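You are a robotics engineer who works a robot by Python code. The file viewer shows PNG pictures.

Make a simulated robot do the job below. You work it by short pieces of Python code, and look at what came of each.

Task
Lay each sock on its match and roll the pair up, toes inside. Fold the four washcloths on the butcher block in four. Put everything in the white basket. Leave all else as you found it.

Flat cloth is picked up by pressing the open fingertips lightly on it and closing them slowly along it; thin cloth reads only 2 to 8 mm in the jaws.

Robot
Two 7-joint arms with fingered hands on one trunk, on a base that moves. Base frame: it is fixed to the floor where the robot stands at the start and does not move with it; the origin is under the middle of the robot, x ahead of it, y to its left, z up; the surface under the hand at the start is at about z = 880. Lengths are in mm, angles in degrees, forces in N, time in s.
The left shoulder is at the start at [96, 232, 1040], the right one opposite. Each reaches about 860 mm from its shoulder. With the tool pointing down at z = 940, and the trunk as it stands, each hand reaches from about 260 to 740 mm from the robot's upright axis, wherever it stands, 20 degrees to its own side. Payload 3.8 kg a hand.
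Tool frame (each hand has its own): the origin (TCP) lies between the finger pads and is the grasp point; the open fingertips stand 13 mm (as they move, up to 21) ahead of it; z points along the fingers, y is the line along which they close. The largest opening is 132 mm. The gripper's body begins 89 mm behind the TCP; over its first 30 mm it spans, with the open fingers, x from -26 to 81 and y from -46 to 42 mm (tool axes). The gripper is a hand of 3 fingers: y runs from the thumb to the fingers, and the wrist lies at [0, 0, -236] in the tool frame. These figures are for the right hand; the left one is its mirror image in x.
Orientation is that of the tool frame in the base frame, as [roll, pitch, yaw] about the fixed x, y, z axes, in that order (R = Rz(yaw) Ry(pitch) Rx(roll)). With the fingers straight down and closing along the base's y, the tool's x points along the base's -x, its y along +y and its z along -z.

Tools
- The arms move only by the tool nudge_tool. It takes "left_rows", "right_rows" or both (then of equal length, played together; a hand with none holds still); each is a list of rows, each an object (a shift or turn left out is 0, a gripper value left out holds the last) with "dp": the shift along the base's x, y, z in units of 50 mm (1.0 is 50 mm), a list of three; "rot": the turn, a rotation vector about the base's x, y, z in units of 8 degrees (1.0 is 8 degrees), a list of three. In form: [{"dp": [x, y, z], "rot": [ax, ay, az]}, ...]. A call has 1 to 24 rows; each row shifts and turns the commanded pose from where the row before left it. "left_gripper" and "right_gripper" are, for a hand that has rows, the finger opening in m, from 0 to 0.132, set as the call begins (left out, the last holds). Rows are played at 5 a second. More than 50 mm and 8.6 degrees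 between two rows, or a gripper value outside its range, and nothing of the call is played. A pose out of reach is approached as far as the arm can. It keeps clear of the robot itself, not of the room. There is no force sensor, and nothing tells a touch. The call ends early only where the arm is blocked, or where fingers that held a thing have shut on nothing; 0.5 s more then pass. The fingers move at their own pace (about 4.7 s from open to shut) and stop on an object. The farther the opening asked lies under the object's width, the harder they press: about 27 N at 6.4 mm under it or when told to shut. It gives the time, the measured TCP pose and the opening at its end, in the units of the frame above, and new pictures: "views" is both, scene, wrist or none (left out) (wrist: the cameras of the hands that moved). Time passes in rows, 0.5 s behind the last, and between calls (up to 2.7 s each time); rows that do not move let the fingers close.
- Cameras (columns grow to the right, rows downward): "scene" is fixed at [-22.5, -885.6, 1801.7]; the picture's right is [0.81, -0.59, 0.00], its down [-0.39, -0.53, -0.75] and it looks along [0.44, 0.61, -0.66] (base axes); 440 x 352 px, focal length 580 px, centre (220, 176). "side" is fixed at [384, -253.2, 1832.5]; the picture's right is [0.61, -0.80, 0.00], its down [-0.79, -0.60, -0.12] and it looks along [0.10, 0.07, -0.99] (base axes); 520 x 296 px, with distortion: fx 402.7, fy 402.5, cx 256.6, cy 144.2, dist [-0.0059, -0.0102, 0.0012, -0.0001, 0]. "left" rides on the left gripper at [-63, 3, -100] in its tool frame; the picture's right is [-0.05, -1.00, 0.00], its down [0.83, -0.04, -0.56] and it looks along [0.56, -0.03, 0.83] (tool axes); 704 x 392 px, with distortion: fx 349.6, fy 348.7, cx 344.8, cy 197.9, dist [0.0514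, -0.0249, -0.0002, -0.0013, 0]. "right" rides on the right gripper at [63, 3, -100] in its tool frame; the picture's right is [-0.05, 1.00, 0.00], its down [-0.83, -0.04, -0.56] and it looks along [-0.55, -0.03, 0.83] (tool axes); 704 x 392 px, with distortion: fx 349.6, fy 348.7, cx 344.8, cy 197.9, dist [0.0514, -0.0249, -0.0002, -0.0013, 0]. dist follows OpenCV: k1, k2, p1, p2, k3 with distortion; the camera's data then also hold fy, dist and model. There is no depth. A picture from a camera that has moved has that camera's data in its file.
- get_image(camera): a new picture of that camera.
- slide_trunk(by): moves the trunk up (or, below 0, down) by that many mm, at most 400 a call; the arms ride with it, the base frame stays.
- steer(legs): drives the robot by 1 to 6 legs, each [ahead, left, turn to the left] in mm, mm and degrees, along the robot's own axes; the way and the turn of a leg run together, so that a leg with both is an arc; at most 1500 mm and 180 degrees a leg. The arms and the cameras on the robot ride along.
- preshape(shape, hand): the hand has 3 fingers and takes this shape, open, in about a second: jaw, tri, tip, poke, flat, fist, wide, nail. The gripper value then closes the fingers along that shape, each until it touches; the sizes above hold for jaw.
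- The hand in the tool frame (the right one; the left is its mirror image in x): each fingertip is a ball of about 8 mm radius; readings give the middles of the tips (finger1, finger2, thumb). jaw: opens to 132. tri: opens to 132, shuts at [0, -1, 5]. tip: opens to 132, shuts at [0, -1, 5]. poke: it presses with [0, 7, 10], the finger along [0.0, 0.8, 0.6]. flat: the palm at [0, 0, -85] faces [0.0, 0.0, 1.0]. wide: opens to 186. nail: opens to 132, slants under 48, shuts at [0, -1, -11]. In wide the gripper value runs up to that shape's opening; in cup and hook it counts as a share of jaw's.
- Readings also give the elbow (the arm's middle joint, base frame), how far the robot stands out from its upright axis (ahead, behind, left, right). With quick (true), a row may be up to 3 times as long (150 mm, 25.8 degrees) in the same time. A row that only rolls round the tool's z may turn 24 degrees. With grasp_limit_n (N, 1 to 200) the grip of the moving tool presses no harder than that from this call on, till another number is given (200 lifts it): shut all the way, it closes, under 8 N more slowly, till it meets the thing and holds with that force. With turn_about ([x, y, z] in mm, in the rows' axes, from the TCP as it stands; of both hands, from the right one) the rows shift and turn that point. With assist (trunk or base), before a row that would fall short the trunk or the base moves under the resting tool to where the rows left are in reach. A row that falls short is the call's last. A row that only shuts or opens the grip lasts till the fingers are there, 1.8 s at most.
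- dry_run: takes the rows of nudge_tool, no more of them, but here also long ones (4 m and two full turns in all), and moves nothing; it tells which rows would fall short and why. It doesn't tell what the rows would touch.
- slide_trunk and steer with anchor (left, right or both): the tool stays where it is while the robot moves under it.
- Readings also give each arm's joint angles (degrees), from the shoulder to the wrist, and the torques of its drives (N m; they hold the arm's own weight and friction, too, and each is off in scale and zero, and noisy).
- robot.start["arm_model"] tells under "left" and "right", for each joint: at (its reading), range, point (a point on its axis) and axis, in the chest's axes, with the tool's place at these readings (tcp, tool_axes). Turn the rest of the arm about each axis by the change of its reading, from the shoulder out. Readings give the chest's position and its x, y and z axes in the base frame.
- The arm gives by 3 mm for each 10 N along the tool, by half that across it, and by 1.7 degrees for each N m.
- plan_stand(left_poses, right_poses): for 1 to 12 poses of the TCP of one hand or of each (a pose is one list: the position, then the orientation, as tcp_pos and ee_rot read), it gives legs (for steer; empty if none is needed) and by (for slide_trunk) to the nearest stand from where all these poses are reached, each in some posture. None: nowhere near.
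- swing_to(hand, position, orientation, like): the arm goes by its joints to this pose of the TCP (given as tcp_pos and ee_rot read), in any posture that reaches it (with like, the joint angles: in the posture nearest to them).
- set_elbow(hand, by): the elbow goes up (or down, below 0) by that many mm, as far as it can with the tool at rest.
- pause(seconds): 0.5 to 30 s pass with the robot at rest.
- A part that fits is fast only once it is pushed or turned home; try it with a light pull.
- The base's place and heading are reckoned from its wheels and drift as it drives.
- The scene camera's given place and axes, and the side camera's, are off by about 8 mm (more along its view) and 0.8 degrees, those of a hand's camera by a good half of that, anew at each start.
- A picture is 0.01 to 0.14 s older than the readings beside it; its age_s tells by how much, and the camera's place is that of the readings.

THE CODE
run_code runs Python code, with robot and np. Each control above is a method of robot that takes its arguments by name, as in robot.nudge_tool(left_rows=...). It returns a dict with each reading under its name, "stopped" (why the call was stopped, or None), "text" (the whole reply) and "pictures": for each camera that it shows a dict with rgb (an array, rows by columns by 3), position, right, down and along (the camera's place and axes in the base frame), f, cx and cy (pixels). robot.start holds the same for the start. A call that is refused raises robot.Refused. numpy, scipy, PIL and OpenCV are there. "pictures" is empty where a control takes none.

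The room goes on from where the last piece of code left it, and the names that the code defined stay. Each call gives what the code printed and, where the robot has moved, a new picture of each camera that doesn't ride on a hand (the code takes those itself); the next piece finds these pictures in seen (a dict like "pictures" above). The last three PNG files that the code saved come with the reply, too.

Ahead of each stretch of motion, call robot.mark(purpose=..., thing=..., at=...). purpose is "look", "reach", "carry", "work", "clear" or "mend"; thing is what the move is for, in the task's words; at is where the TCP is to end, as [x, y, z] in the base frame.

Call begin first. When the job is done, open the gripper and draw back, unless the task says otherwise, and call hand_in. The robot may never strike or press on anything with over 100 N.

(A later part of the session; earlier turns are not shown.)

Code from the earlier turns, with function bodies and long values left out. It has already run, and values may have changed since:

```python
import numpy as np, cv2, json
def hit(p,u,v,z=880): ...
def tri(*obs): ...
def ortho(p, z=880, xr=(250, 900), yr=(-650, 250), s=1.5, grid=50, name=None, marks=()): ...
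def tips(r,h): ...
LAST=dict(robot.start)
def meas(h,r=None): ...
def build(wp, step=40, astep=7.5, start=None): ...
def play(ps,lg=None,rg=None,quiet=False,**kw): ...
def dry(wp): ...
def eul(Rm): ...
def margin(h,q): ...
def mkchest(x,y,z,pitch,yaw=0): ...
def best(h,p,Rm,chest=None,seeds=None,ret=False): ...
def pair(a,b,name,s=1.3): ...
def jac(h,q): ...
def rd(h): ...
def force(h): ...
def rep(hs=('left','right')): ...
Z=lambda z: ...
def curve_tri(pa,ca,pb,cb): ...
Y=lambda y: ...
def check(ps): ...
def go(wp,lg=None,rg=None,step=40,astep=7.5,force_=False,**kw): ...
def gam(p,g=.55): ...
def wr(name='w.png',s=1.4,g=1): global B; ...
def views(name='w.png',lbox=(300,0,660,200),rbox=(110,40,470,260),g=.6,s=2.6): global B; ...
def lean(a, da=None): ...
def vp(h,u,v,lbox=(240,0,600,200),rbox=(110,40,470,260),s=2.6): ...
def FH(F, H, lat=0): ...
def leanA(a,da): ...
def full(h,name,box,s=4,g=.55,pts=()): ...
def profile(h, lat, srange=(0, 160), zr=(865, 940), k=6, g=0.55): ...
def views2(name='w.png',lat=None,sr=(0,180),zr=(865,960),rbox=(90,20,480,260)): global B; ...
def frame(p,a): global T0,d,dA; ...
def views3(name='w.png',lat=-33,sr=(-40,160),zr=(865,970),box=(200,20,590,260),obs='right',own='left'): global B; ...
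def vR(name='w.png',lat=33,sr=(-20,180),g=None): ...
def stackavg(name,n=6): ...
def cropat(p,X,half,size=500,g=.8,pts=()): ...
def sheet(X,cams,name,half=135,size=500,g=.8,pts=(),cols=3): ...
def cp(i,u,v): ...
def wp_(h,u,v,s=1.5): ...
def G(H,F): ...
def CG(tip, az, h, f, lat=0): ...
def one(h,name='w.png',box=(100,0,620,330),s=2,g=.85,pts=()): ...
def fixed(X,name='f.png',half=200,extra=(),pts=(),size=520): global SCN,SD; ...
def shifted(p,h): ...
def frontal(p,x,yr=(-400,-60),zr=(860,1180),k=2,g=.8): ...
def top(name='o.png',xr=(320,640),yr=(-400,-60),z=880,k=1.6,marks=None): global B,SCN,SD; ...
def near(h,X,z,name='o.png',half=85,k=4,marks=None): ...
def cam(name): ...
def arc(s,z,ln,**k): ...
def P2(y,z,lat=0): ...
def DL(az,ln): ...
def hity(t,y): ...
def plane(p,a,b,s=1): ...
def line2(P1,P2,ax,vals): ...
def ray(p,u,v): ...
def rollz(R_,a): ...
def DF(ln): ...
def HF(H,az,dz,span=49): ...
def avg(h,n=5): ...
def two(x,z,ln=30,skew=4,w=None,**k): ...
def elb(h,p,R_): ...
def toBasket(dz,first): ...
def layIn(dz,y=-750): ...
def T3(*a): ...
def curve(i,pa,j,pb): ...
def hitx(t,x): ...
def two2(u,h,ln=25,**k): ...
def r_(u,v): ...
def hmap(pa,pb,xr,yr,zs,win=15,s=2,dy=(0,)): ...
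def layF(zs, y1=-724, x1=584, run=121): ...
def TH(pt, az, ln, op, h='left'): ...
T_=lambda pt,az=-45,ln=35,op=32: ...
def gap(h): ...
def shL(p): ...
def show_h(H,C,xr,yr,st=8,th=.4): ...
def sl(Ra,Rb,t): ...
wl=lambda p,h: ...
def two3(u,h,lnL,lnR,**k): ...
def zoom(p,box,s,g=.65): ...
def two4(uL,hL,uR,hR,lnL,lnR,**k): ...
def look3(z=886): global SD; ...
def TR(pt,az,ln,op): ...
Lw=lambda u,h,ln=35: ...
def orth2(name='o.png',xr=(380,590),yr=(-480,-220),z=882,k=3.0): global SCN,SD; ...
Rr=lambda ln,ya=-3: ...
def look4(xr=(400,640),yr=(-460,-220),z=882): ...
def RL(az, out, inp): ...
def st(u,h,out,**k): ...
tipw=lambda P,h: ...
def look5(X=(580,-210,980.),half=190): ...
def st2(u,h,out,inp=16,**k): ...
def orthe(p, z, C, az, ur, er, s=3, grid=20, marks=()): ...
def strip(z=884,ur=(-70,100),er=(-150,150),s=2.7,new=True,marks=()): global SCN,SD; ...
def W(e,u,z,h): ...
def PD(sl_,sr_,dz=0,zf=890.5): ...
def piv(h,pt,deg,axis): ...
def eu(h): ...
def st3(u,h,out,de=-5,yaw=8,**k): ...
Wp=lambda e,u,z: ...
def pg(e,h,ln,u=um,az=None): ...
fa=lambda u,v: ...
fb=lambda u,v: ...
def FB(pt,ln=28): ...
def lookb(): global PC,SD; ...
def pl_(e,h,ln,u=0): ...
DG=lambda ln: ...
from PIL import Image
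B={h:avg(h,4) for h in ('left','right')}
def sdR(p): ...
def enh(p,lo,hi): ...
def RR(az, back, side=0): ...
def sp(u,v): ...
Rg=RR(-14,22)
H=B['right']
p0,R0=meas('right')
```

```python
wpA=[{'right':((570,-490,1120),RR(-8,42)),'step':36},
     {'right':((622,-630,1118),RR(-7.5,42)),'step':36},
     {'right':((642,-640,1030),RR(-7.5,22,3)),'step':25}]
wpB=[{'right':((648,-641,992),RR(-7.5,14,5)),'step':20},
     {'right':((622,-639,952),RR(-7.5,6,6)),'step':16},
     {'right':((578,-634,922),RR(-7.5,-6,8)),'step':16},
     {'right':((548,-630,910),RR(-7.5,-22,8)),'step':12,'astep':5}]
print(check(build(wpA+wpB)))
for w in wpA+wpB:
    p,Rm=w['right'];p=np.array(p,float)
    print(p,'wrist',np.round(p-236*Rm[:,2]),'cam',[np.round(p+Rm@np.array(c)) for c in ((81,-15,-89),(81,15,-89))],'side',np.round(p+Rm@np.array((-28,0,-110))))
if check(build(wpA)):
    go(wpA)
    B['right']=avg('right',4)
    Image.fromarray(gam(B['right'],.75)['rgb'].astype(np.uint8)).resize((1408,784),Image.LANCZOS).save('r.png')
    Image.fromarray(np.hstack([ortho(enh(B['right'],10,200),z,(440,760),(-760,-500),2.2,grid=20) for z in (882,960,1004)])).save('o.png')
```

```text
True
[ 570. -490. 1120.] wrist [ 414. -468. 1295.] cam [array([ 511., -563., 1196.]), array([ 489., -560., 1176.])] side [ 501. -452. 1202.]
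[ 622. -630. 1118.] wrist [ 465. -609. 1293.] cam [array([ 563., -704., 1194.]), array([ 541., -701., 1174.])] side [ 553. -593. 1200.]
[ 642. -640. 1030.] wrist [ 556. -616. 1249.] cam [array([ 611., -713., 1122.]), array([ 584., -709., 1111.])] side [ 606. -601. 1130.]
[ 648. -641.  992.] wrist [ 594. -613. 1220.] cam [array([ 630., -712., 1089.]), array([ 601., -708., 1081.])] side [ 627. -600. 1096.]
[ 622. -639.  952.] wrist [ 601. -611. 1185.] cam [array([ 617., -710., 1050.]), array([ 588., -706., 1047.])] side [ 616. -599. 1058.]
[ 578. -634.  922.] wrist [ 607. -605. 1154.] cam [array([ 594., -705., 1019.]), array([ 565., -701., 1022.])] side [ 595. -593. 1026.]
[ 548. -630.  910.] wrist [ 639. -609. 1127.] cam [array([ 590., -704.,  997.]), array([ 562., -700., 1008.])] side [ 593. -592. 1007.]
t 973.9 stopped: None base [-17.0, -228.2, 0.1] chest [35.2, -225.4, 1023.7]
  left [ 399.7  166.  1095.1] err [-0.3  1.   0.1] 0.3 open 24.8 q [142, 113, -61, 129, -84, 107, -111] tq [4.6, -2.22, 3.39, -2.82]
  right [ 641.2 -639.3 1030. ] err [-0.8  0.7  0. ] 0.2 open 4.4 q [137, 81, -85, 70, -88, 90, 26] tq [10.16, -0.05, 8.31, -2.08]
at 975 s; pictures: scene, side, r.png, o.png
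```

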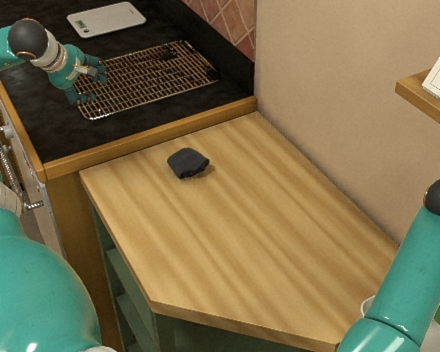

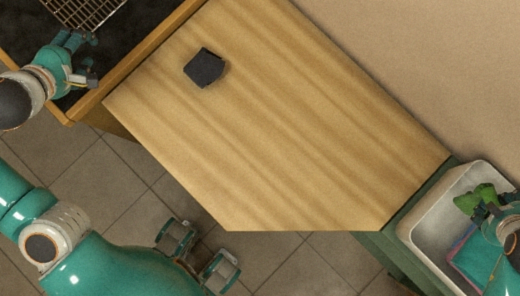

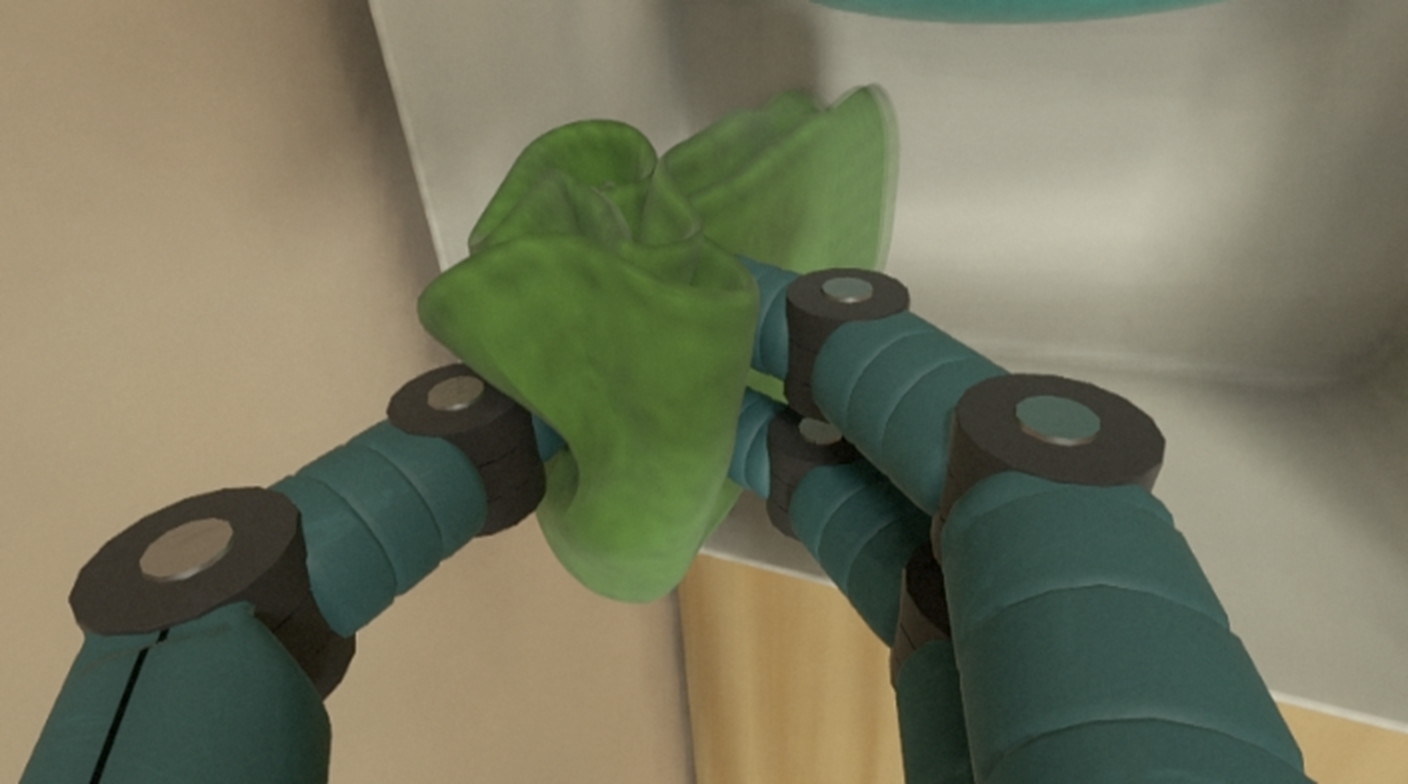

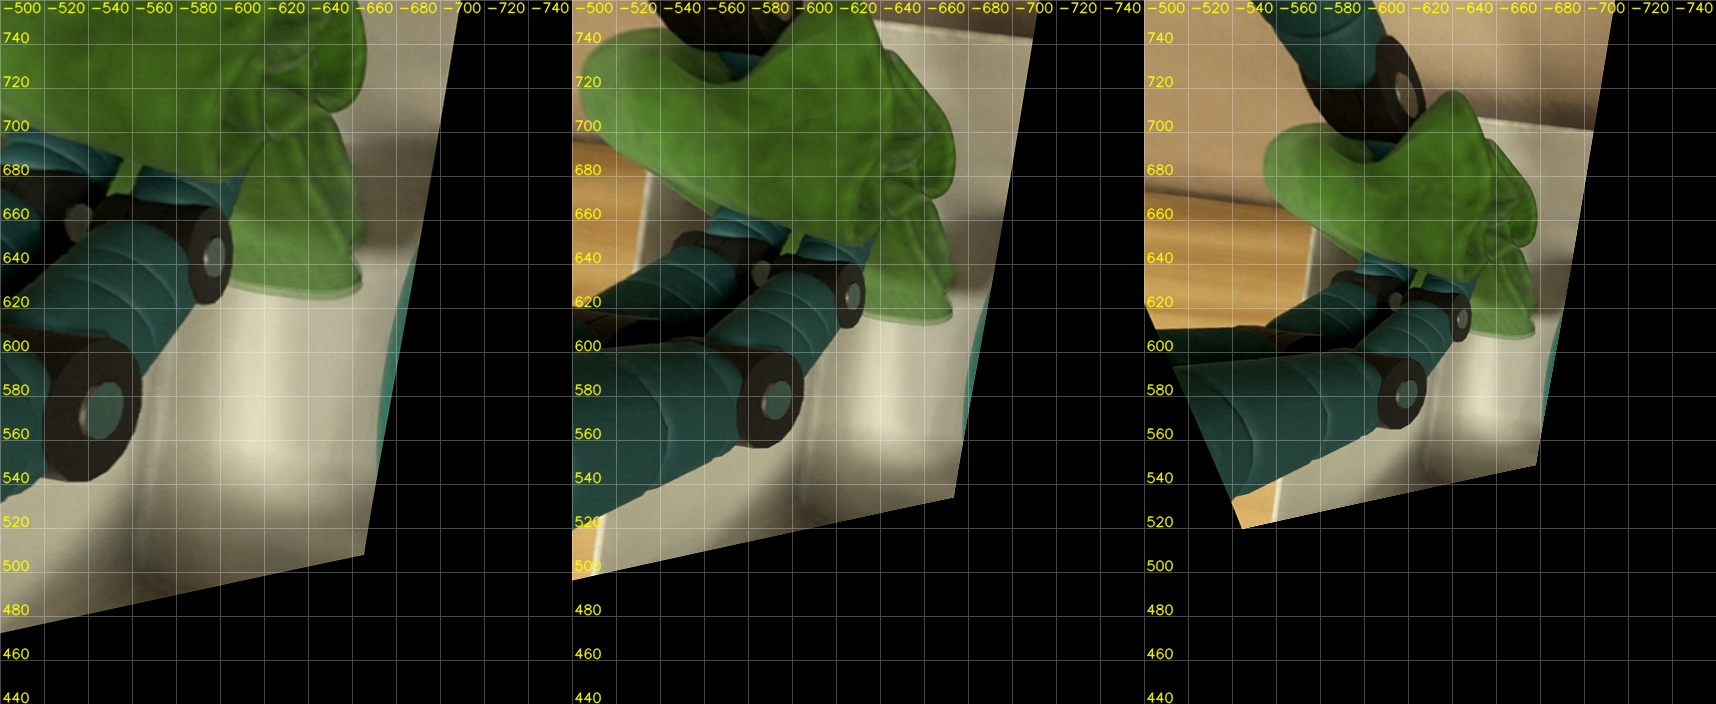

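```python
wpB=[{'right':((650,-638,1000),RR(-7.5,16,5)),'step':20},
     {'right':((632,-636,980),RR(-7.5,13,6)),'step':16},
     {'right':((598,-632,950),RR(-7.5,7,8)),'step':16},
     {'right':((566,-628,926),RR(-7.5,-4,10)),'step':14},
     {'right':((546,-626,911),RR(-7.5,-25,10)),'step':12,'astep':5}]
go(wpB)
B['right']=avg('right',4)
Image.fromarray(gam(B['right'],.65)['rgb'].astype(np.uint8)).resize((1408,784),Image.LANCZOS).save('r.png')
SD=stackavg('side',6)
Image.fromarray(zoom(SD,(385,150,520,296),7,.8)).save('z.png')
print(np.round(tips(LAST,'right')))
```

```text
t 978.4 stopped: None base [-17.0, -228.2, 0.1] chest [34.7, -225.0, 1025.7]
  left [ 399.6  166.2 1094.9] err [-0.4  1.2 -0.1] 0.3 open 24.8 q [141, 114, -61, 129, -85, 107, -111] tq [4.98, -2.17, 3.48, -2.92]
  right [ 545.8 -625.7  911.9] err [-0.2  0.3  0.9] 0.1 open 4.8 q [131, 64, -104, 48, -69, 115, 14] tq [12.23, 1.43, 4.89, -2.0]
[[ 532. -636.  912.]
 [ 535. -614.  907.]
 [ 559. -628.  902.]]
at 978 s; pictures: scene, side, r.png, z.png
```

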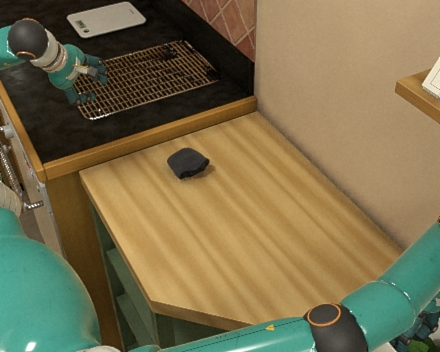

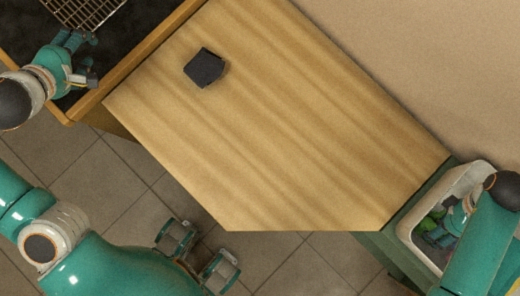

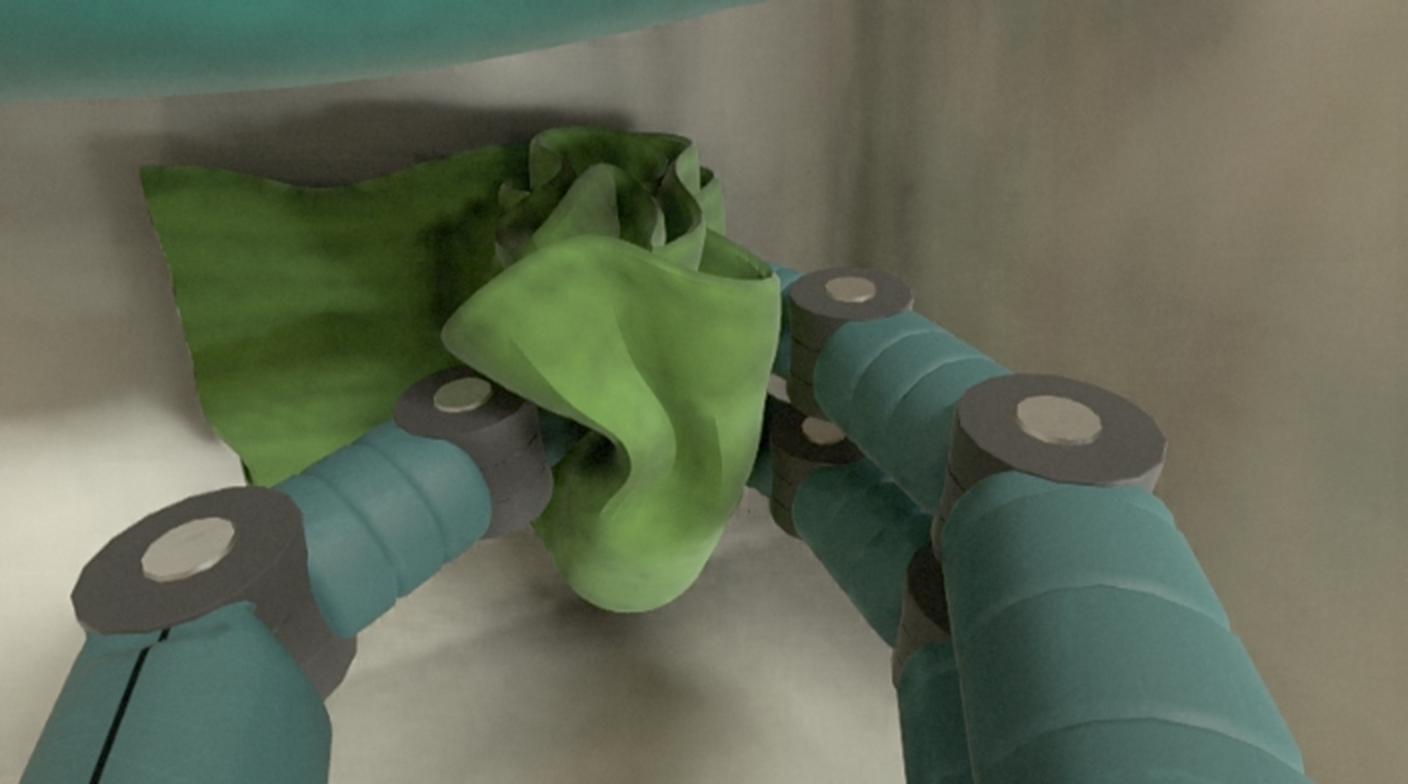

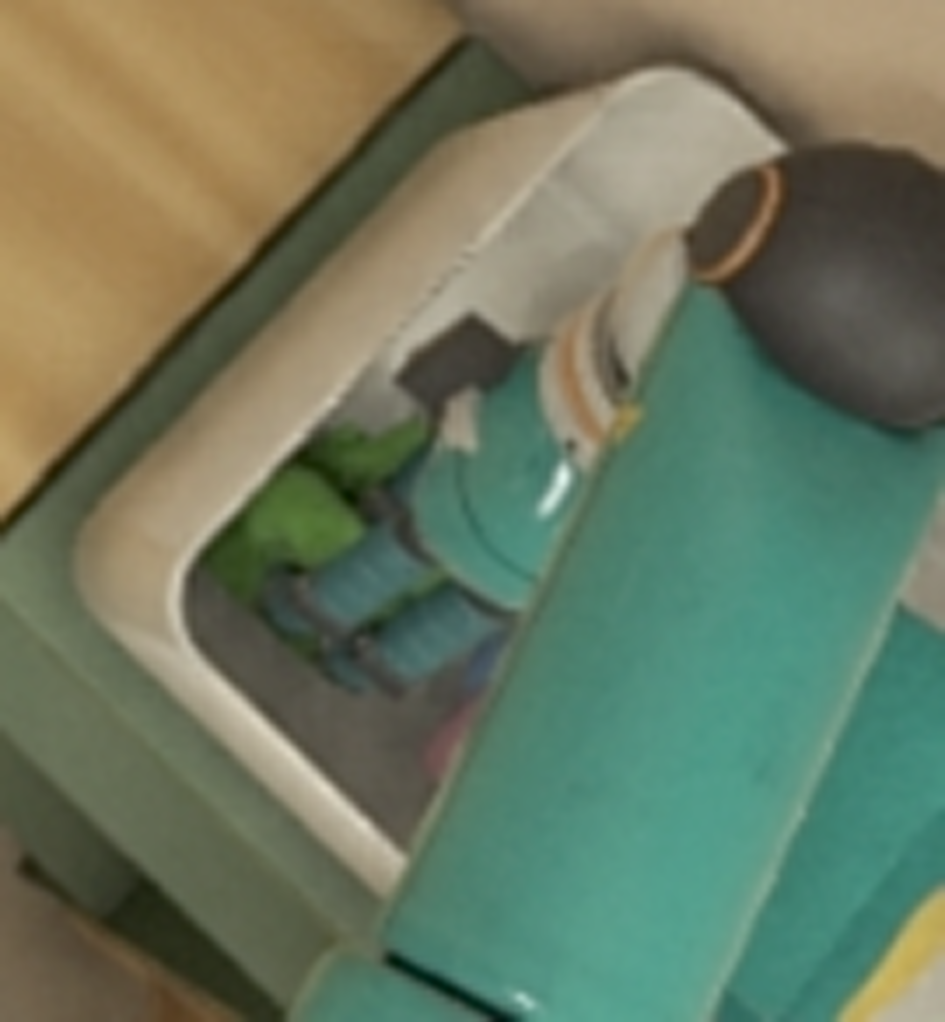

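```python
H=B['right']
for u,v in [(142,168),(245,470),(520,147),(720,190),(545,130),(690,138),(865,100),(850,250)]:
    print((u,v),[np.round(hit(H,u/2,v/2,z)) for z in (881,888,897)])
print(np.round(H['position']))
Image.fromarray(ortho(gam(H,.55),887,(460,660),(-700,-540),5,grid=20)).save('o.png')
Image.fromarray(zoom(H,(50,40,450,320),4,.5)).save('z.png')
```

```text
(142, 168) [array([ 608., -671.,  881.]), array([ 606., -671.,  888.]), array([ 604., -672.,  897.])]
(245, 470) [array([ 615., -621.,  881.]), array([ 613., -624.,  888.]), array([ 611., -627.,  897.])]
(520, 147) [array([ 553., -663.,  881.]), array([ 555., -664.,  888.]), array([ 556., -665.,  897.])]
(720, 190) [array([ 516., -647.,  881.]), array([ 519., -649.,  888.]), array([ 523., -651.,  897.])]
(545, 130) [array([ 548., -665.,  881.]), array([ 550., -666.,  888.]), array([ 552., -666.,  897.])]
(690, 138) [array([ 521., -658.,  881.]), array([ 524., -659.,  888.]), array([ 528., -660.,  897.])]
(865, 100) [array([ 479., -657.,  881.]), array([ 484., -658.,  888.]), array([ 491., -659.,  897.])]
(850, 250) [array([ 485., -626.,  881.]), array([ 490., -629.,  888.]), array([ 497., -632.,  897.])]
[ 579. -675. 1014.]
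at 978 s; pictures: o.png, z.png
```

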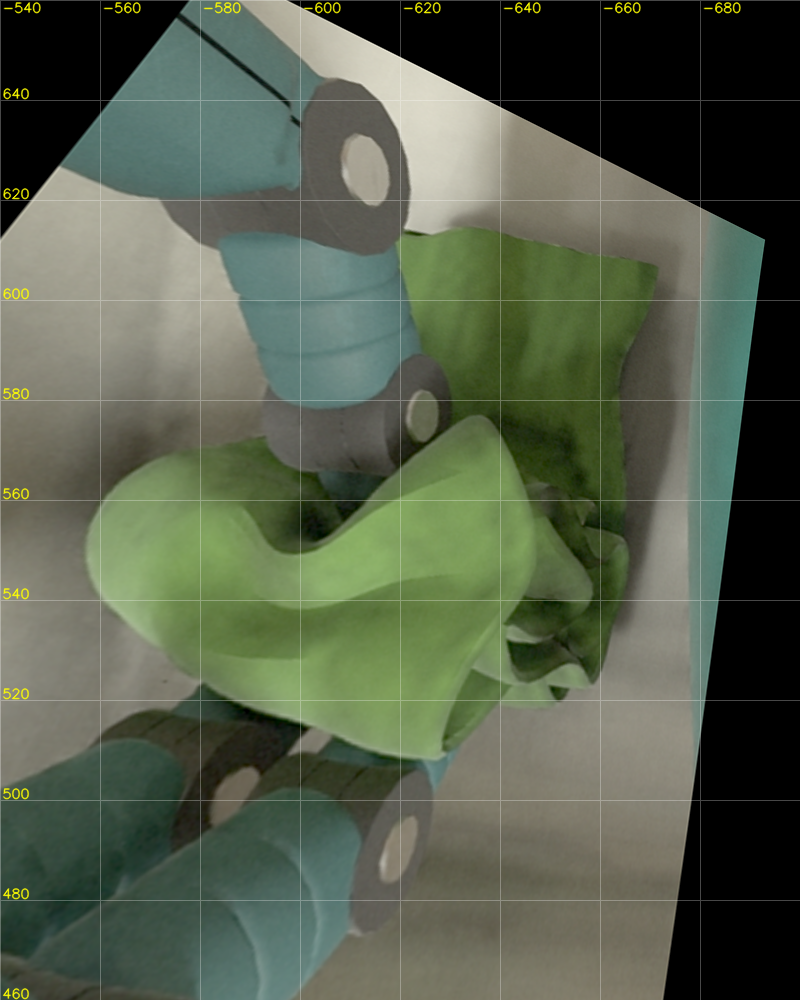

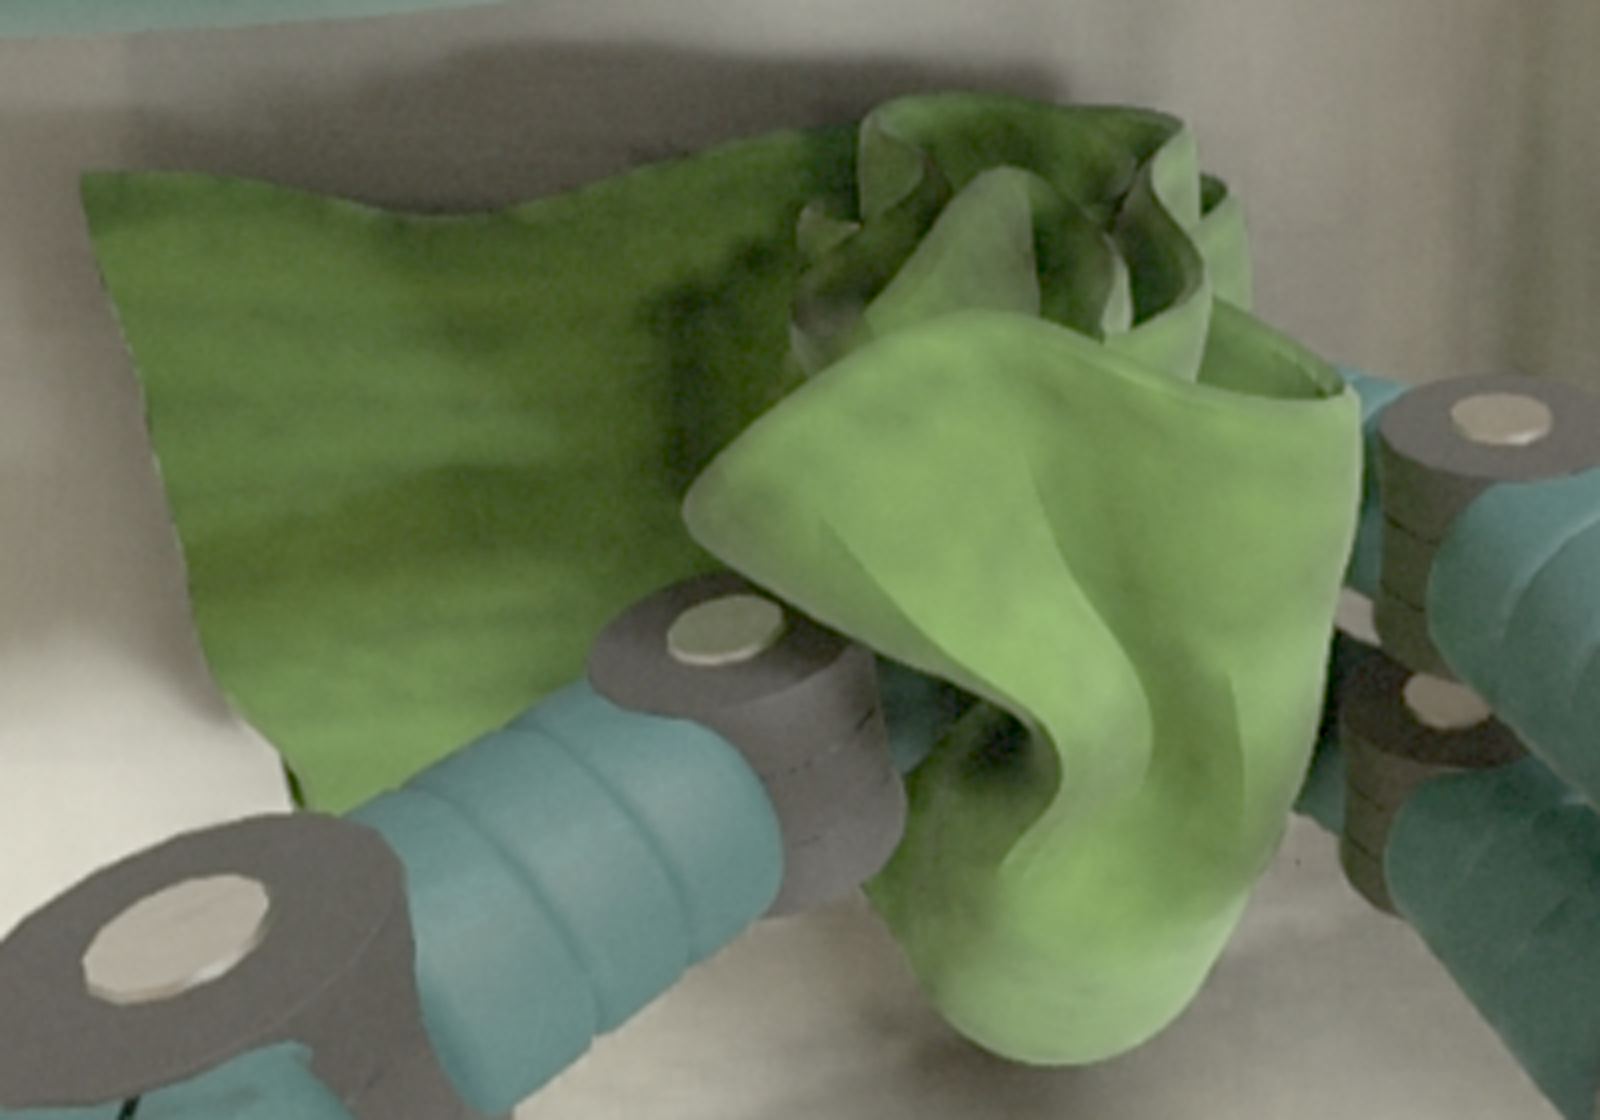

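```python
robot.mark(purpose='clear',thing='green sock roll',at=[572,-625,975])
go([{'right':((556,-627,911),RR(-7.5,-25,10)),'n':4},
    {'right':((568,-629,916),RR(-7.5,-17,10)),'n':6}],rg=66,grasp_limit_n=200)
B['right']=avg('right',3)
Image.fromarray(gam(B['right'],.6)['rgb'].astype(np.uint8)).resize((1408,784),Image.LANCZOS).save('r.png')
print(np.round(tips(LAST,'right')))
```

```text
t 980.7 stopped: None base [-17.0, -228.2, 0.1] chest [35.2, -225.3, 1023.7]
  left [ 399.7  166.  1095.2] err [-0.3  1.   0.2] 0.3 open 24.8 q [142, 113, -61, 129, -84, 107, -111] tq [4.38, -2.44, 3.42, -2.77]
  right [ 567.8 -628.2  914.8] err [-0.2  0.8 -1.2] 0.5 open 67.0 q [134, 65, -106, 50, -69, 108, 15] tq [12.97, 1.42, 6.26, -3.11]
[[ 527. -636.  924.]
 [ 529. -612.  920.]
 [ 607. -634.  898.]]
at 981 s; pictures: scene, side, r.png
```

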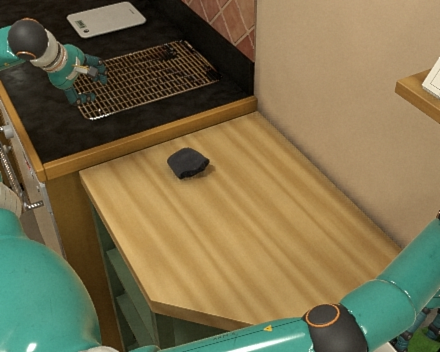

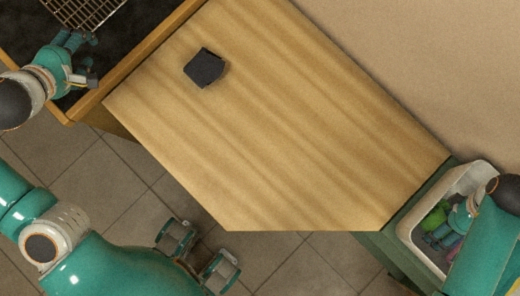

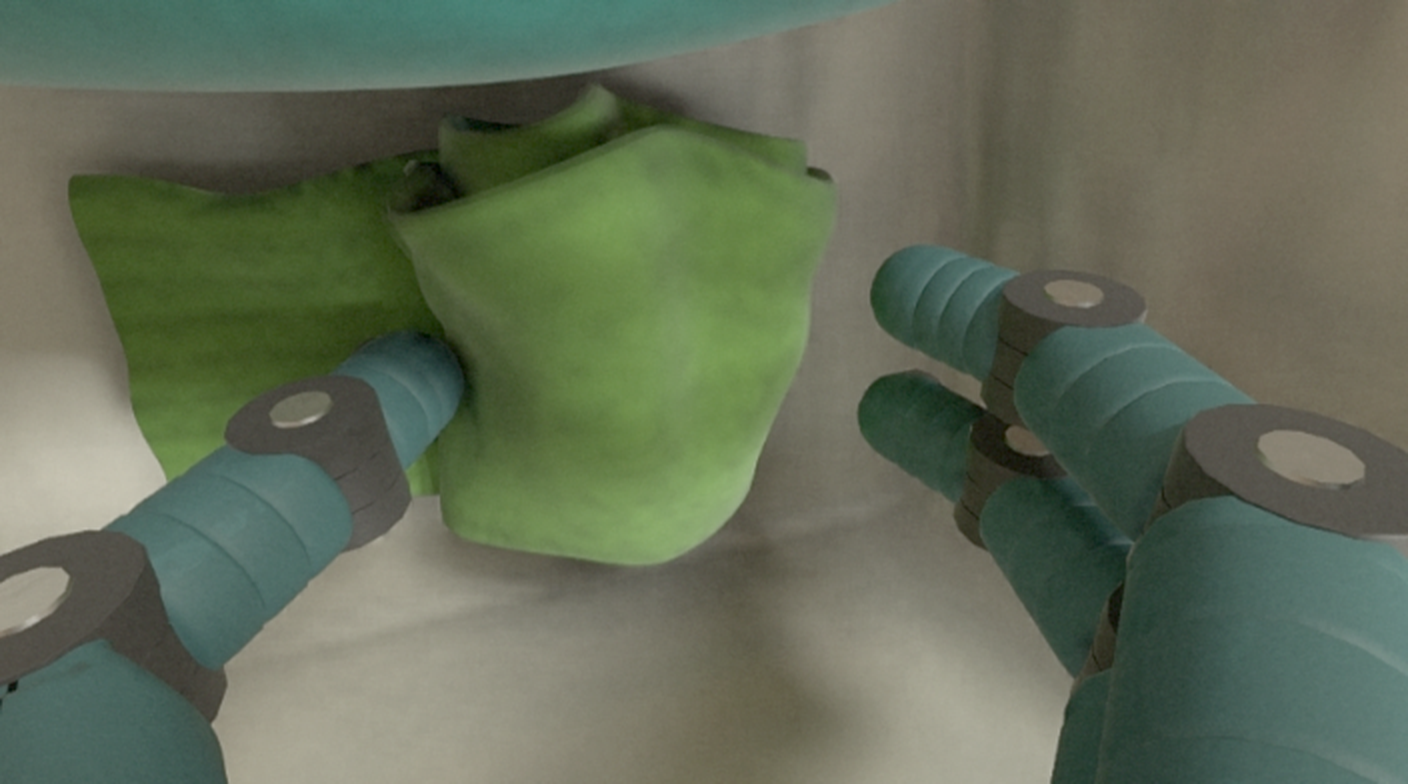

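```python
H=B['right']
for u,v in [(70,180),(165,475),(435,152),(440,495),(392,210),(830,180),(805,145),(600,88),(660,126),(445,530),(650,562),(750,490),(980,150)]:
    print((u,v),[np.round(hit(H,u/2,v/2,z)) for z in (888,905,925)])
print(np.round(H['position']))
SD=stackavg('side',8)
Image.fromarray(np.hstack([ortho(gam(H,.55),z,(480,700),(-700,-540),3.6,grid=20) for z in (888,910)]+[ortho(gam(sdR(SD),.7),910,(480,700),(-700,-540),3.6,grid=20)])).save('o.png')
```

```text
(70, 180) [array([ 645., -674.,  888.]), array([ 637., -674.,  905.]), array([ 629., -675.,  925.])]
(165, 475) [array([ 655., -625.,  888.]), array([ 646., -631.,  905.]), array([ 636., -639.,  925.])]
(435, 152) [array([ 593., -668.,  888.]), array([ 592., -669.,  905.]), array([ 592., -670.,  925.])]
(440, 495) [array([ 613., -605.,  888.]), array([ 610., -614.,  905.]), array([ 606., -625.,  925.])]
(392, 210) [array([ 603., -660.,  888.]), array([ 601., -662.,  905.]), array([ 599., -665.,  925.])]
(830, 180) [array([ 521., -648.,  888.]), array([ 530., -651.,  905.]), array([ 539., -656.,  925.])]
(805, 145) [array([ 526., -656.,  888.]), array([ 534., -658.,  905.]), array([ 543., -661.,  925.])]
(600, 88) [array([ 563., -673.,  888.]), array([ 566., -673.,  905.]), array([ 570., -674.,  925.])]
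(660, 126) [array([ 554., -665.,  888.]), array([ 558., -666.,  905.]), array([ 563., -668.,  925.])]
(445, 530) [array([ 615., -596.,  888.]), array([ 612., -607.,  905.]), array([ 607., -619.,  925.])]
(650, 562) [array([ 576., -571.,  888.]), array([ 577., -585.,  905.]), array([ 579., -600.,  925.])]
(750, 490) [array([ 549., -582.,  888.]), array([ 553., -594.,  905.]), array([ 559., -608.,  925.])]
(980, 150) [array([ 486., -646.,  888.]), array([ 499., -650.,  905.]), array([ 514., -654.,  925.])]
[ 587. -676. 1021.]
at 981 s; pictures: o.png
```

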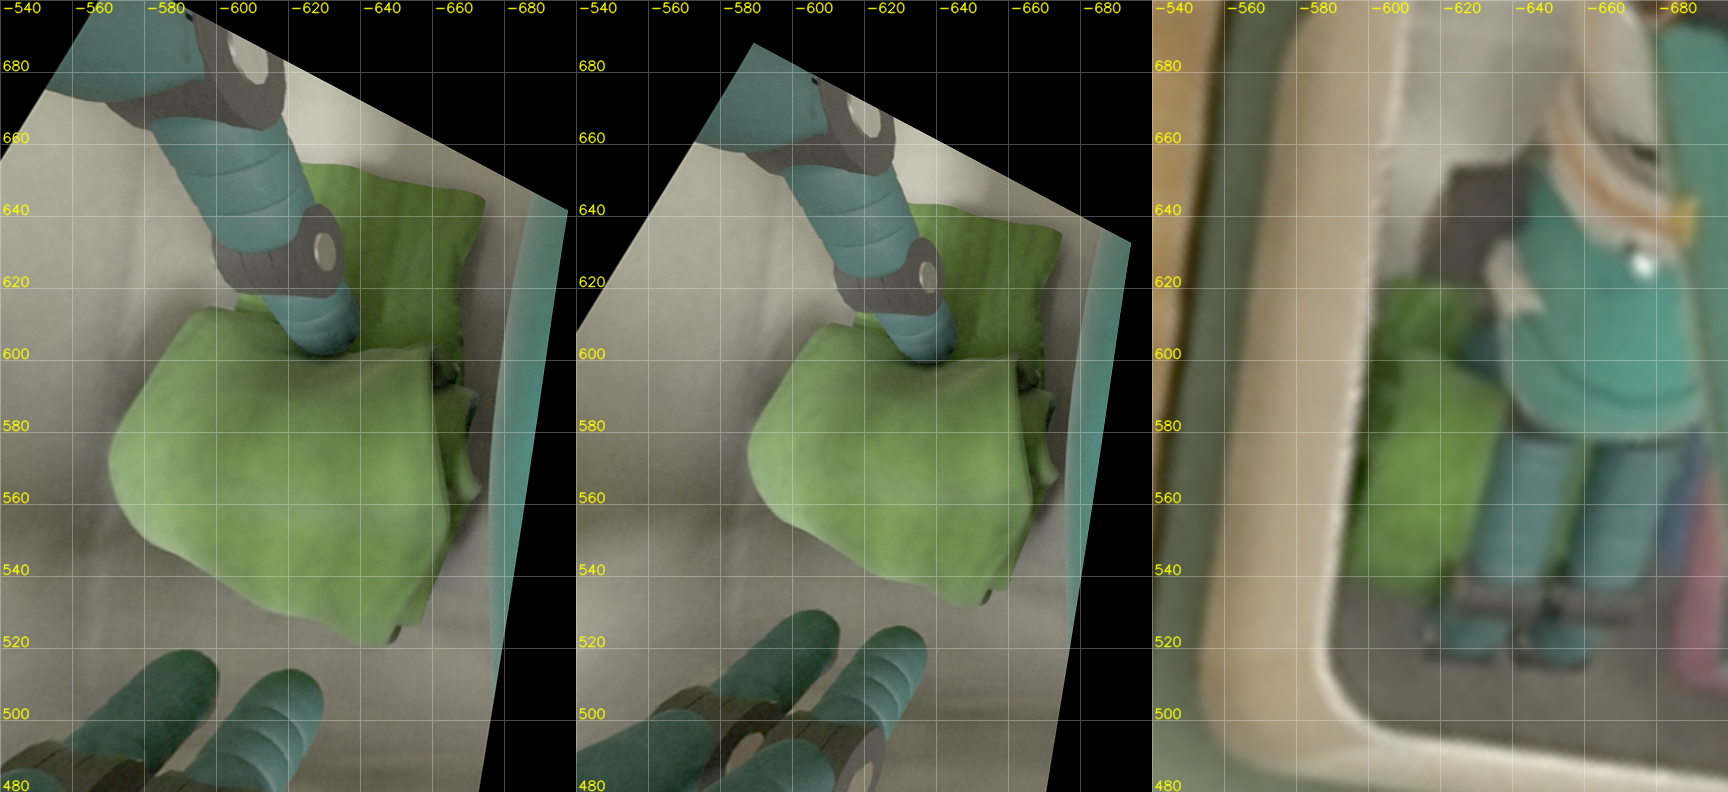

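```python
GA=B['right']
robot.mark(purpose='mend',thing='green sock roll',at=[560,-626,968])
go([{'right':((573,-629,932),RR(-7.5,-15,10)),'n':2},{'right':((562,-627,968),RR(-7.5,-8,8)),'n':3}])
B['right']=avg('right',4);H=B['right']
Image.fromarray(gam(H,.6)['rgb'].astype(np.uint8)).resize((1408,784),Image.LANCZOS).save('r.png')
SD=stackavg('side',8)
Image.fromarray(np.hstack([ortho(gam(H,.55),z,(480,700),(-700,-540),3.6,grid=20) for z in (888,915)]+[ortho(gam(sdR(SD),.7),915,(480,700),(-700,-540),3.6,grid=20)])).save('o.png')
print(np.round(H['position']))
```

```text
t 982.7 stopped: None base [-17.0, -228.2, 0.1] chest [35.0, -225.2, 1023.7]
  left [ 399.5  166.2 1095.1] err [-0.5  1.2  0.1] 0.3 open 24.8 q [142, 113, -61, 129, -84, 107, -111] tq [4.91, -2.75, 3.42, -2.88]
  right [ 560.9 -625.9  968.2] err [-1.1  1.1  0.2] 0.1 open 66.3 q [142, 74, -104, 63, -71, 106, 22] tq [11.29, -0.46, 7.13, -3.22]
[ 562. -675. 1076.]
at 983 s; pictures: scene, side, r.png, o.png
```

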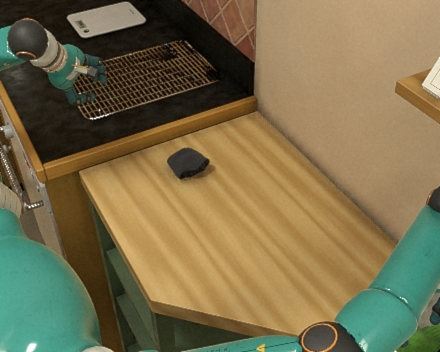

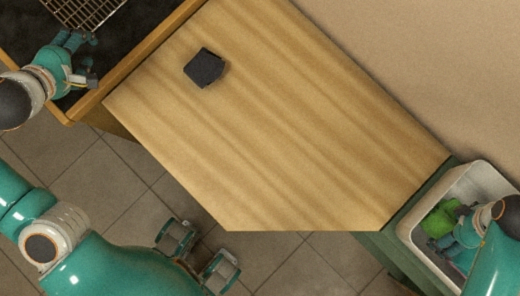

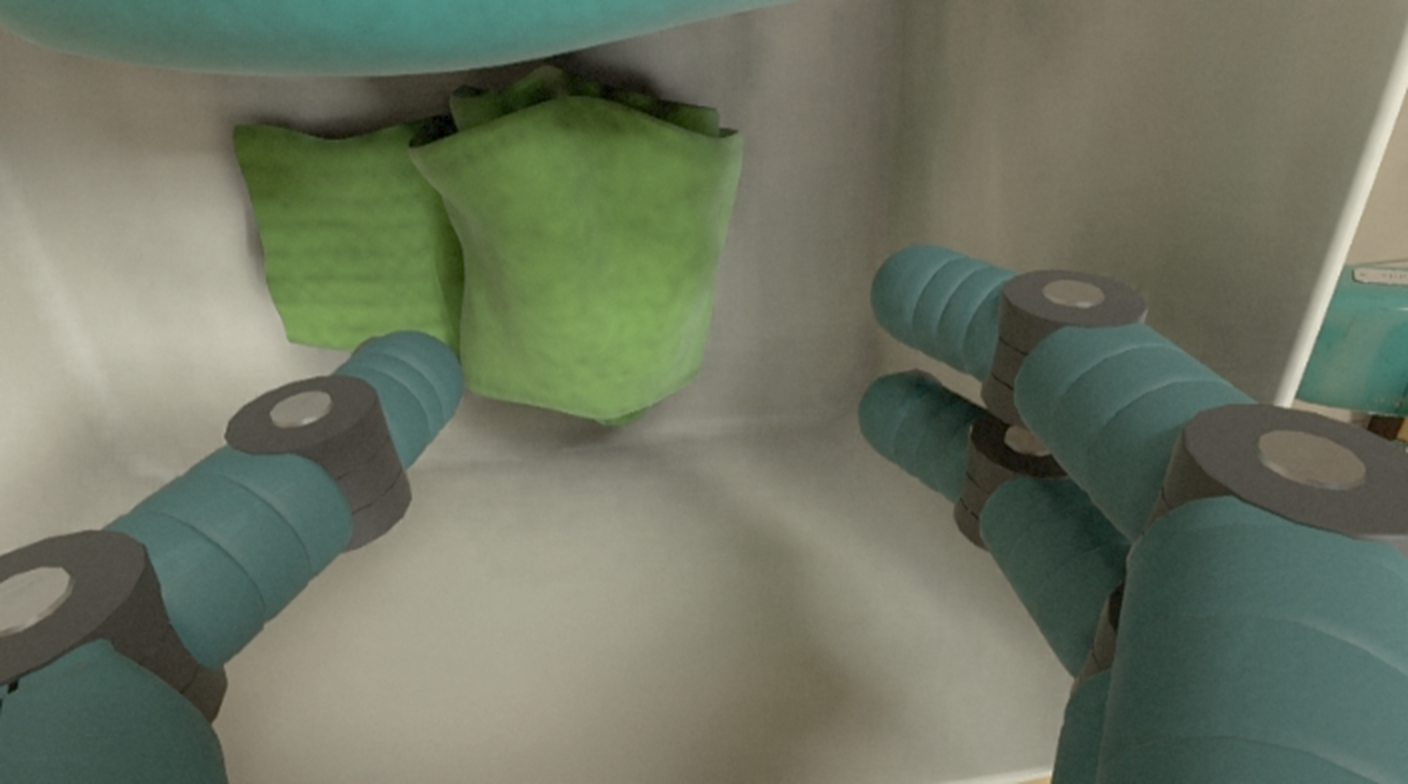

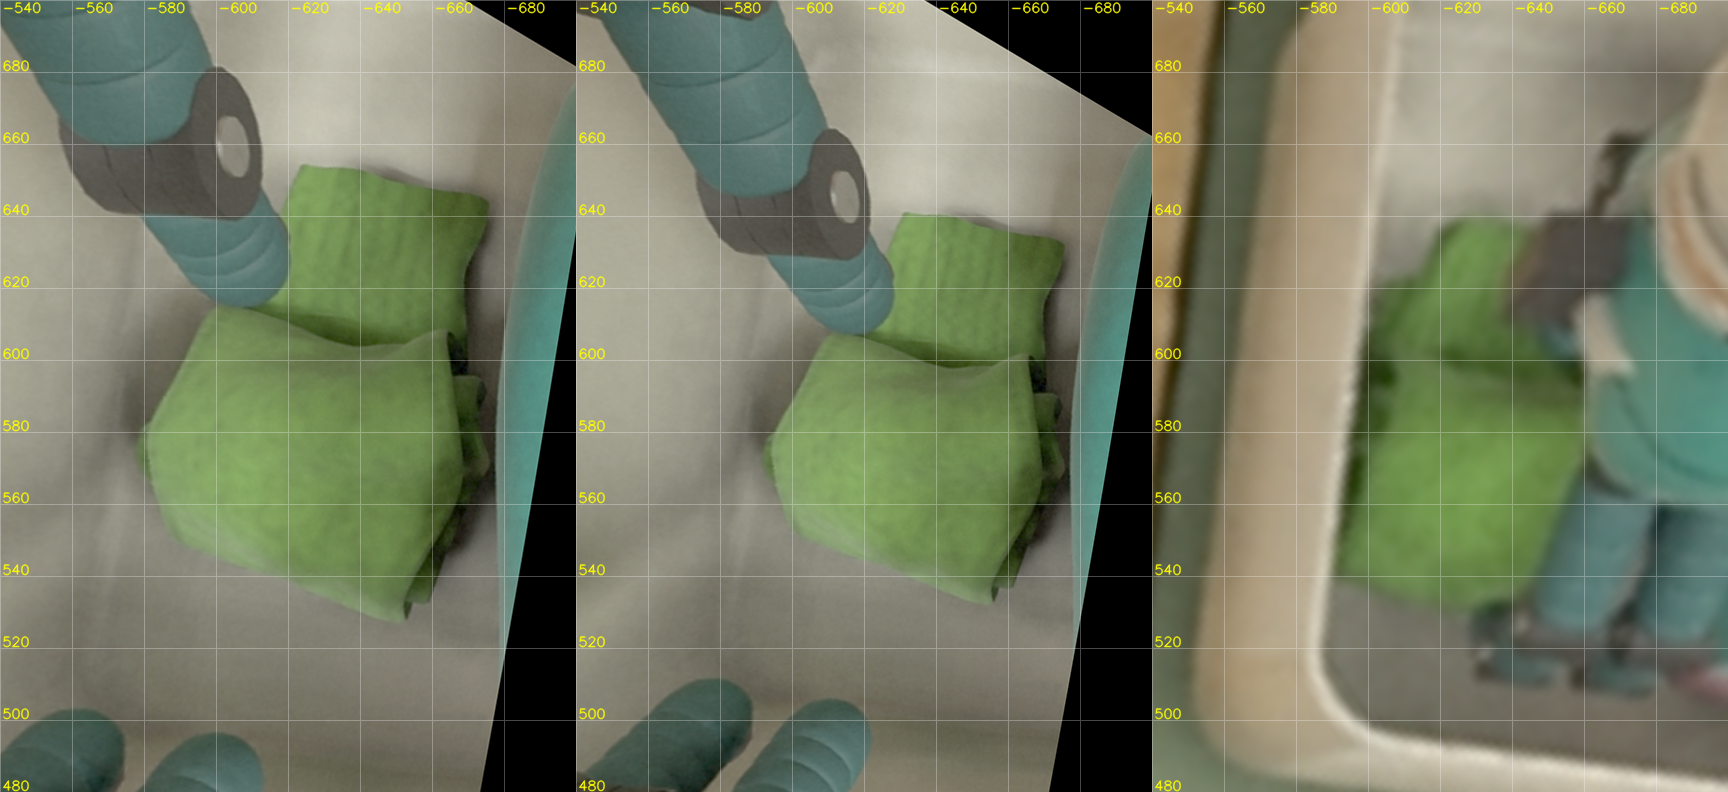

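```python
for nm,a,b in [('cuff R',(70,180),(236,128)),('heel',(660,126),(563,96)),('near R',(832,178),(741,133)),('near R in',(805,143),(717,111)),('far R',(390,210),(410,148)),('inner',(598,86),(548,66)),('inner far',(443,120),(452,92)),('far L',(447,532),(468,393))]:
    X,e=tri((GA,a[0]/2,a[1]/2),(H,b[0]/2,b[1]/2));print(nm,np.round(X),np.round(e,1))
Hh,Cc=hmap(GA,H,(520,660),(-680,-580),np.arange(880,950,2.),win=14)
show_h(Hh,Cc,(520,660),(-680,-580),10,.3)
print('teal edge',tri((GA,300/2,92/2),(H,330/2,76/2)))
```

```text
cuff R [ 623. -675.  938.] [0.6 0.6]
heel [ 567. -670.  941.] [0.6 0.6]
near R [ 531. -654.  910.] [1. 1.]
near R in [ 536. -660.  910.] [0.5 0.5]
far R [ 598. -666.  928.] [0.6 0.6]
inner [ 569. -675.  921.] [0.8 0.8]
inner far [ 590. -674.  914.] [0.4 0.4]
far L [ 612. -603.  900.] [0.3 0.3]
[(np.float32(0.405), 0)]
      -584 -594 -604 -614 -624 -634 -644 -654 -664 -674
656    882  892    .  912  938  890  898  882  880  880
646      .    .    .  924    .  906  912  916  898  892
636      .    .    .    .    .  918  926  932  920  910
626    896    .    .    .    .    .  904  914  942  930
616    894  902    .    .    .    .    .  906  922  948
606    894    .  944  914  880  922  894  900  928  946
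596    898  886  924  922  924  926  904  908    .  908
586    910  936  928  932    .    .  910  912  948  910
576      .  922  926  932    .  904    .  922  948  948
566    896    .  920    .    .    .    .  920    .    .
556    926    .  910    .    .  928    .  900  906    .
546    946  930  934  912    .  932  934  912  896    .
536    946    .    .  922    .    .    .  904  884    .
526      .  886    .  882    .  892  928  936  886    .
teal edge (array([ 597.57417076, -678.64777124,  958.97937757]), [0.5576720972709908, 0.5576720972710731])
at 983 s; pictures: none, as the robot has not moved
```

```python
robot.mark(purpose='work',thing='green sock roll',at=[640,-641,924])
go([{'right':((548,-625,956),RR(-9,-11,6)),'n':5},
    {'right':((546,-625,938),RR(-9,-12,5)),'n':4},
    {'right':((551,-626,923),RR(-9,-11,5)),'n':3},
    {'right':((600,-634,924),RR(-9,-1,5)),'n':7}],rg=8)
B['right']=avg('right',3);H=B['right']
Image.fromarray(gam(H,.6)['rgb'].astype(np.uint8)).resize((1408,784),Image.LANCZOS).save('r.png')
SD=stackavg('side',8)
Image.fromarray(np.hstack([ortho(gam(H,.55),z,(500,720),(-700,-540),3.6,grid=20) for z in (888,915)]+[ortho(gam(sdR(SD),.7),900,(500,720),(-700,-540),3.6,grid=20)])).save('o.png')
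print(np.round(tips(LAST,'right')))
```

```text
t 987.0 stopped: None base [-17.0, -228.2, 0.1] chest [35.2, -225.1, 1023.7]
  left [ 399.7  166.2 1095. ] err [-0.3  1.2  0. ] 0.3 open 24.8 q [142, 113, -61, 129, -84, 107, -111] tq [4.89, -2.55, 3.46, -2.84]
  right [ 599.8 -633.2  923.1] err [-0.2  0.8 -0.9] 0.5 open 8.5 q [136, 74, -102, 61, -73, 95, 23] tq [12.0, 1.02, 7.3, -2.18]
[[ 586. -643.  919.]
 [ 589. -620.  917.]
 [ 612. -636.  919.]]
at 987 s; pictures: scene, side, r.png, o.png
```

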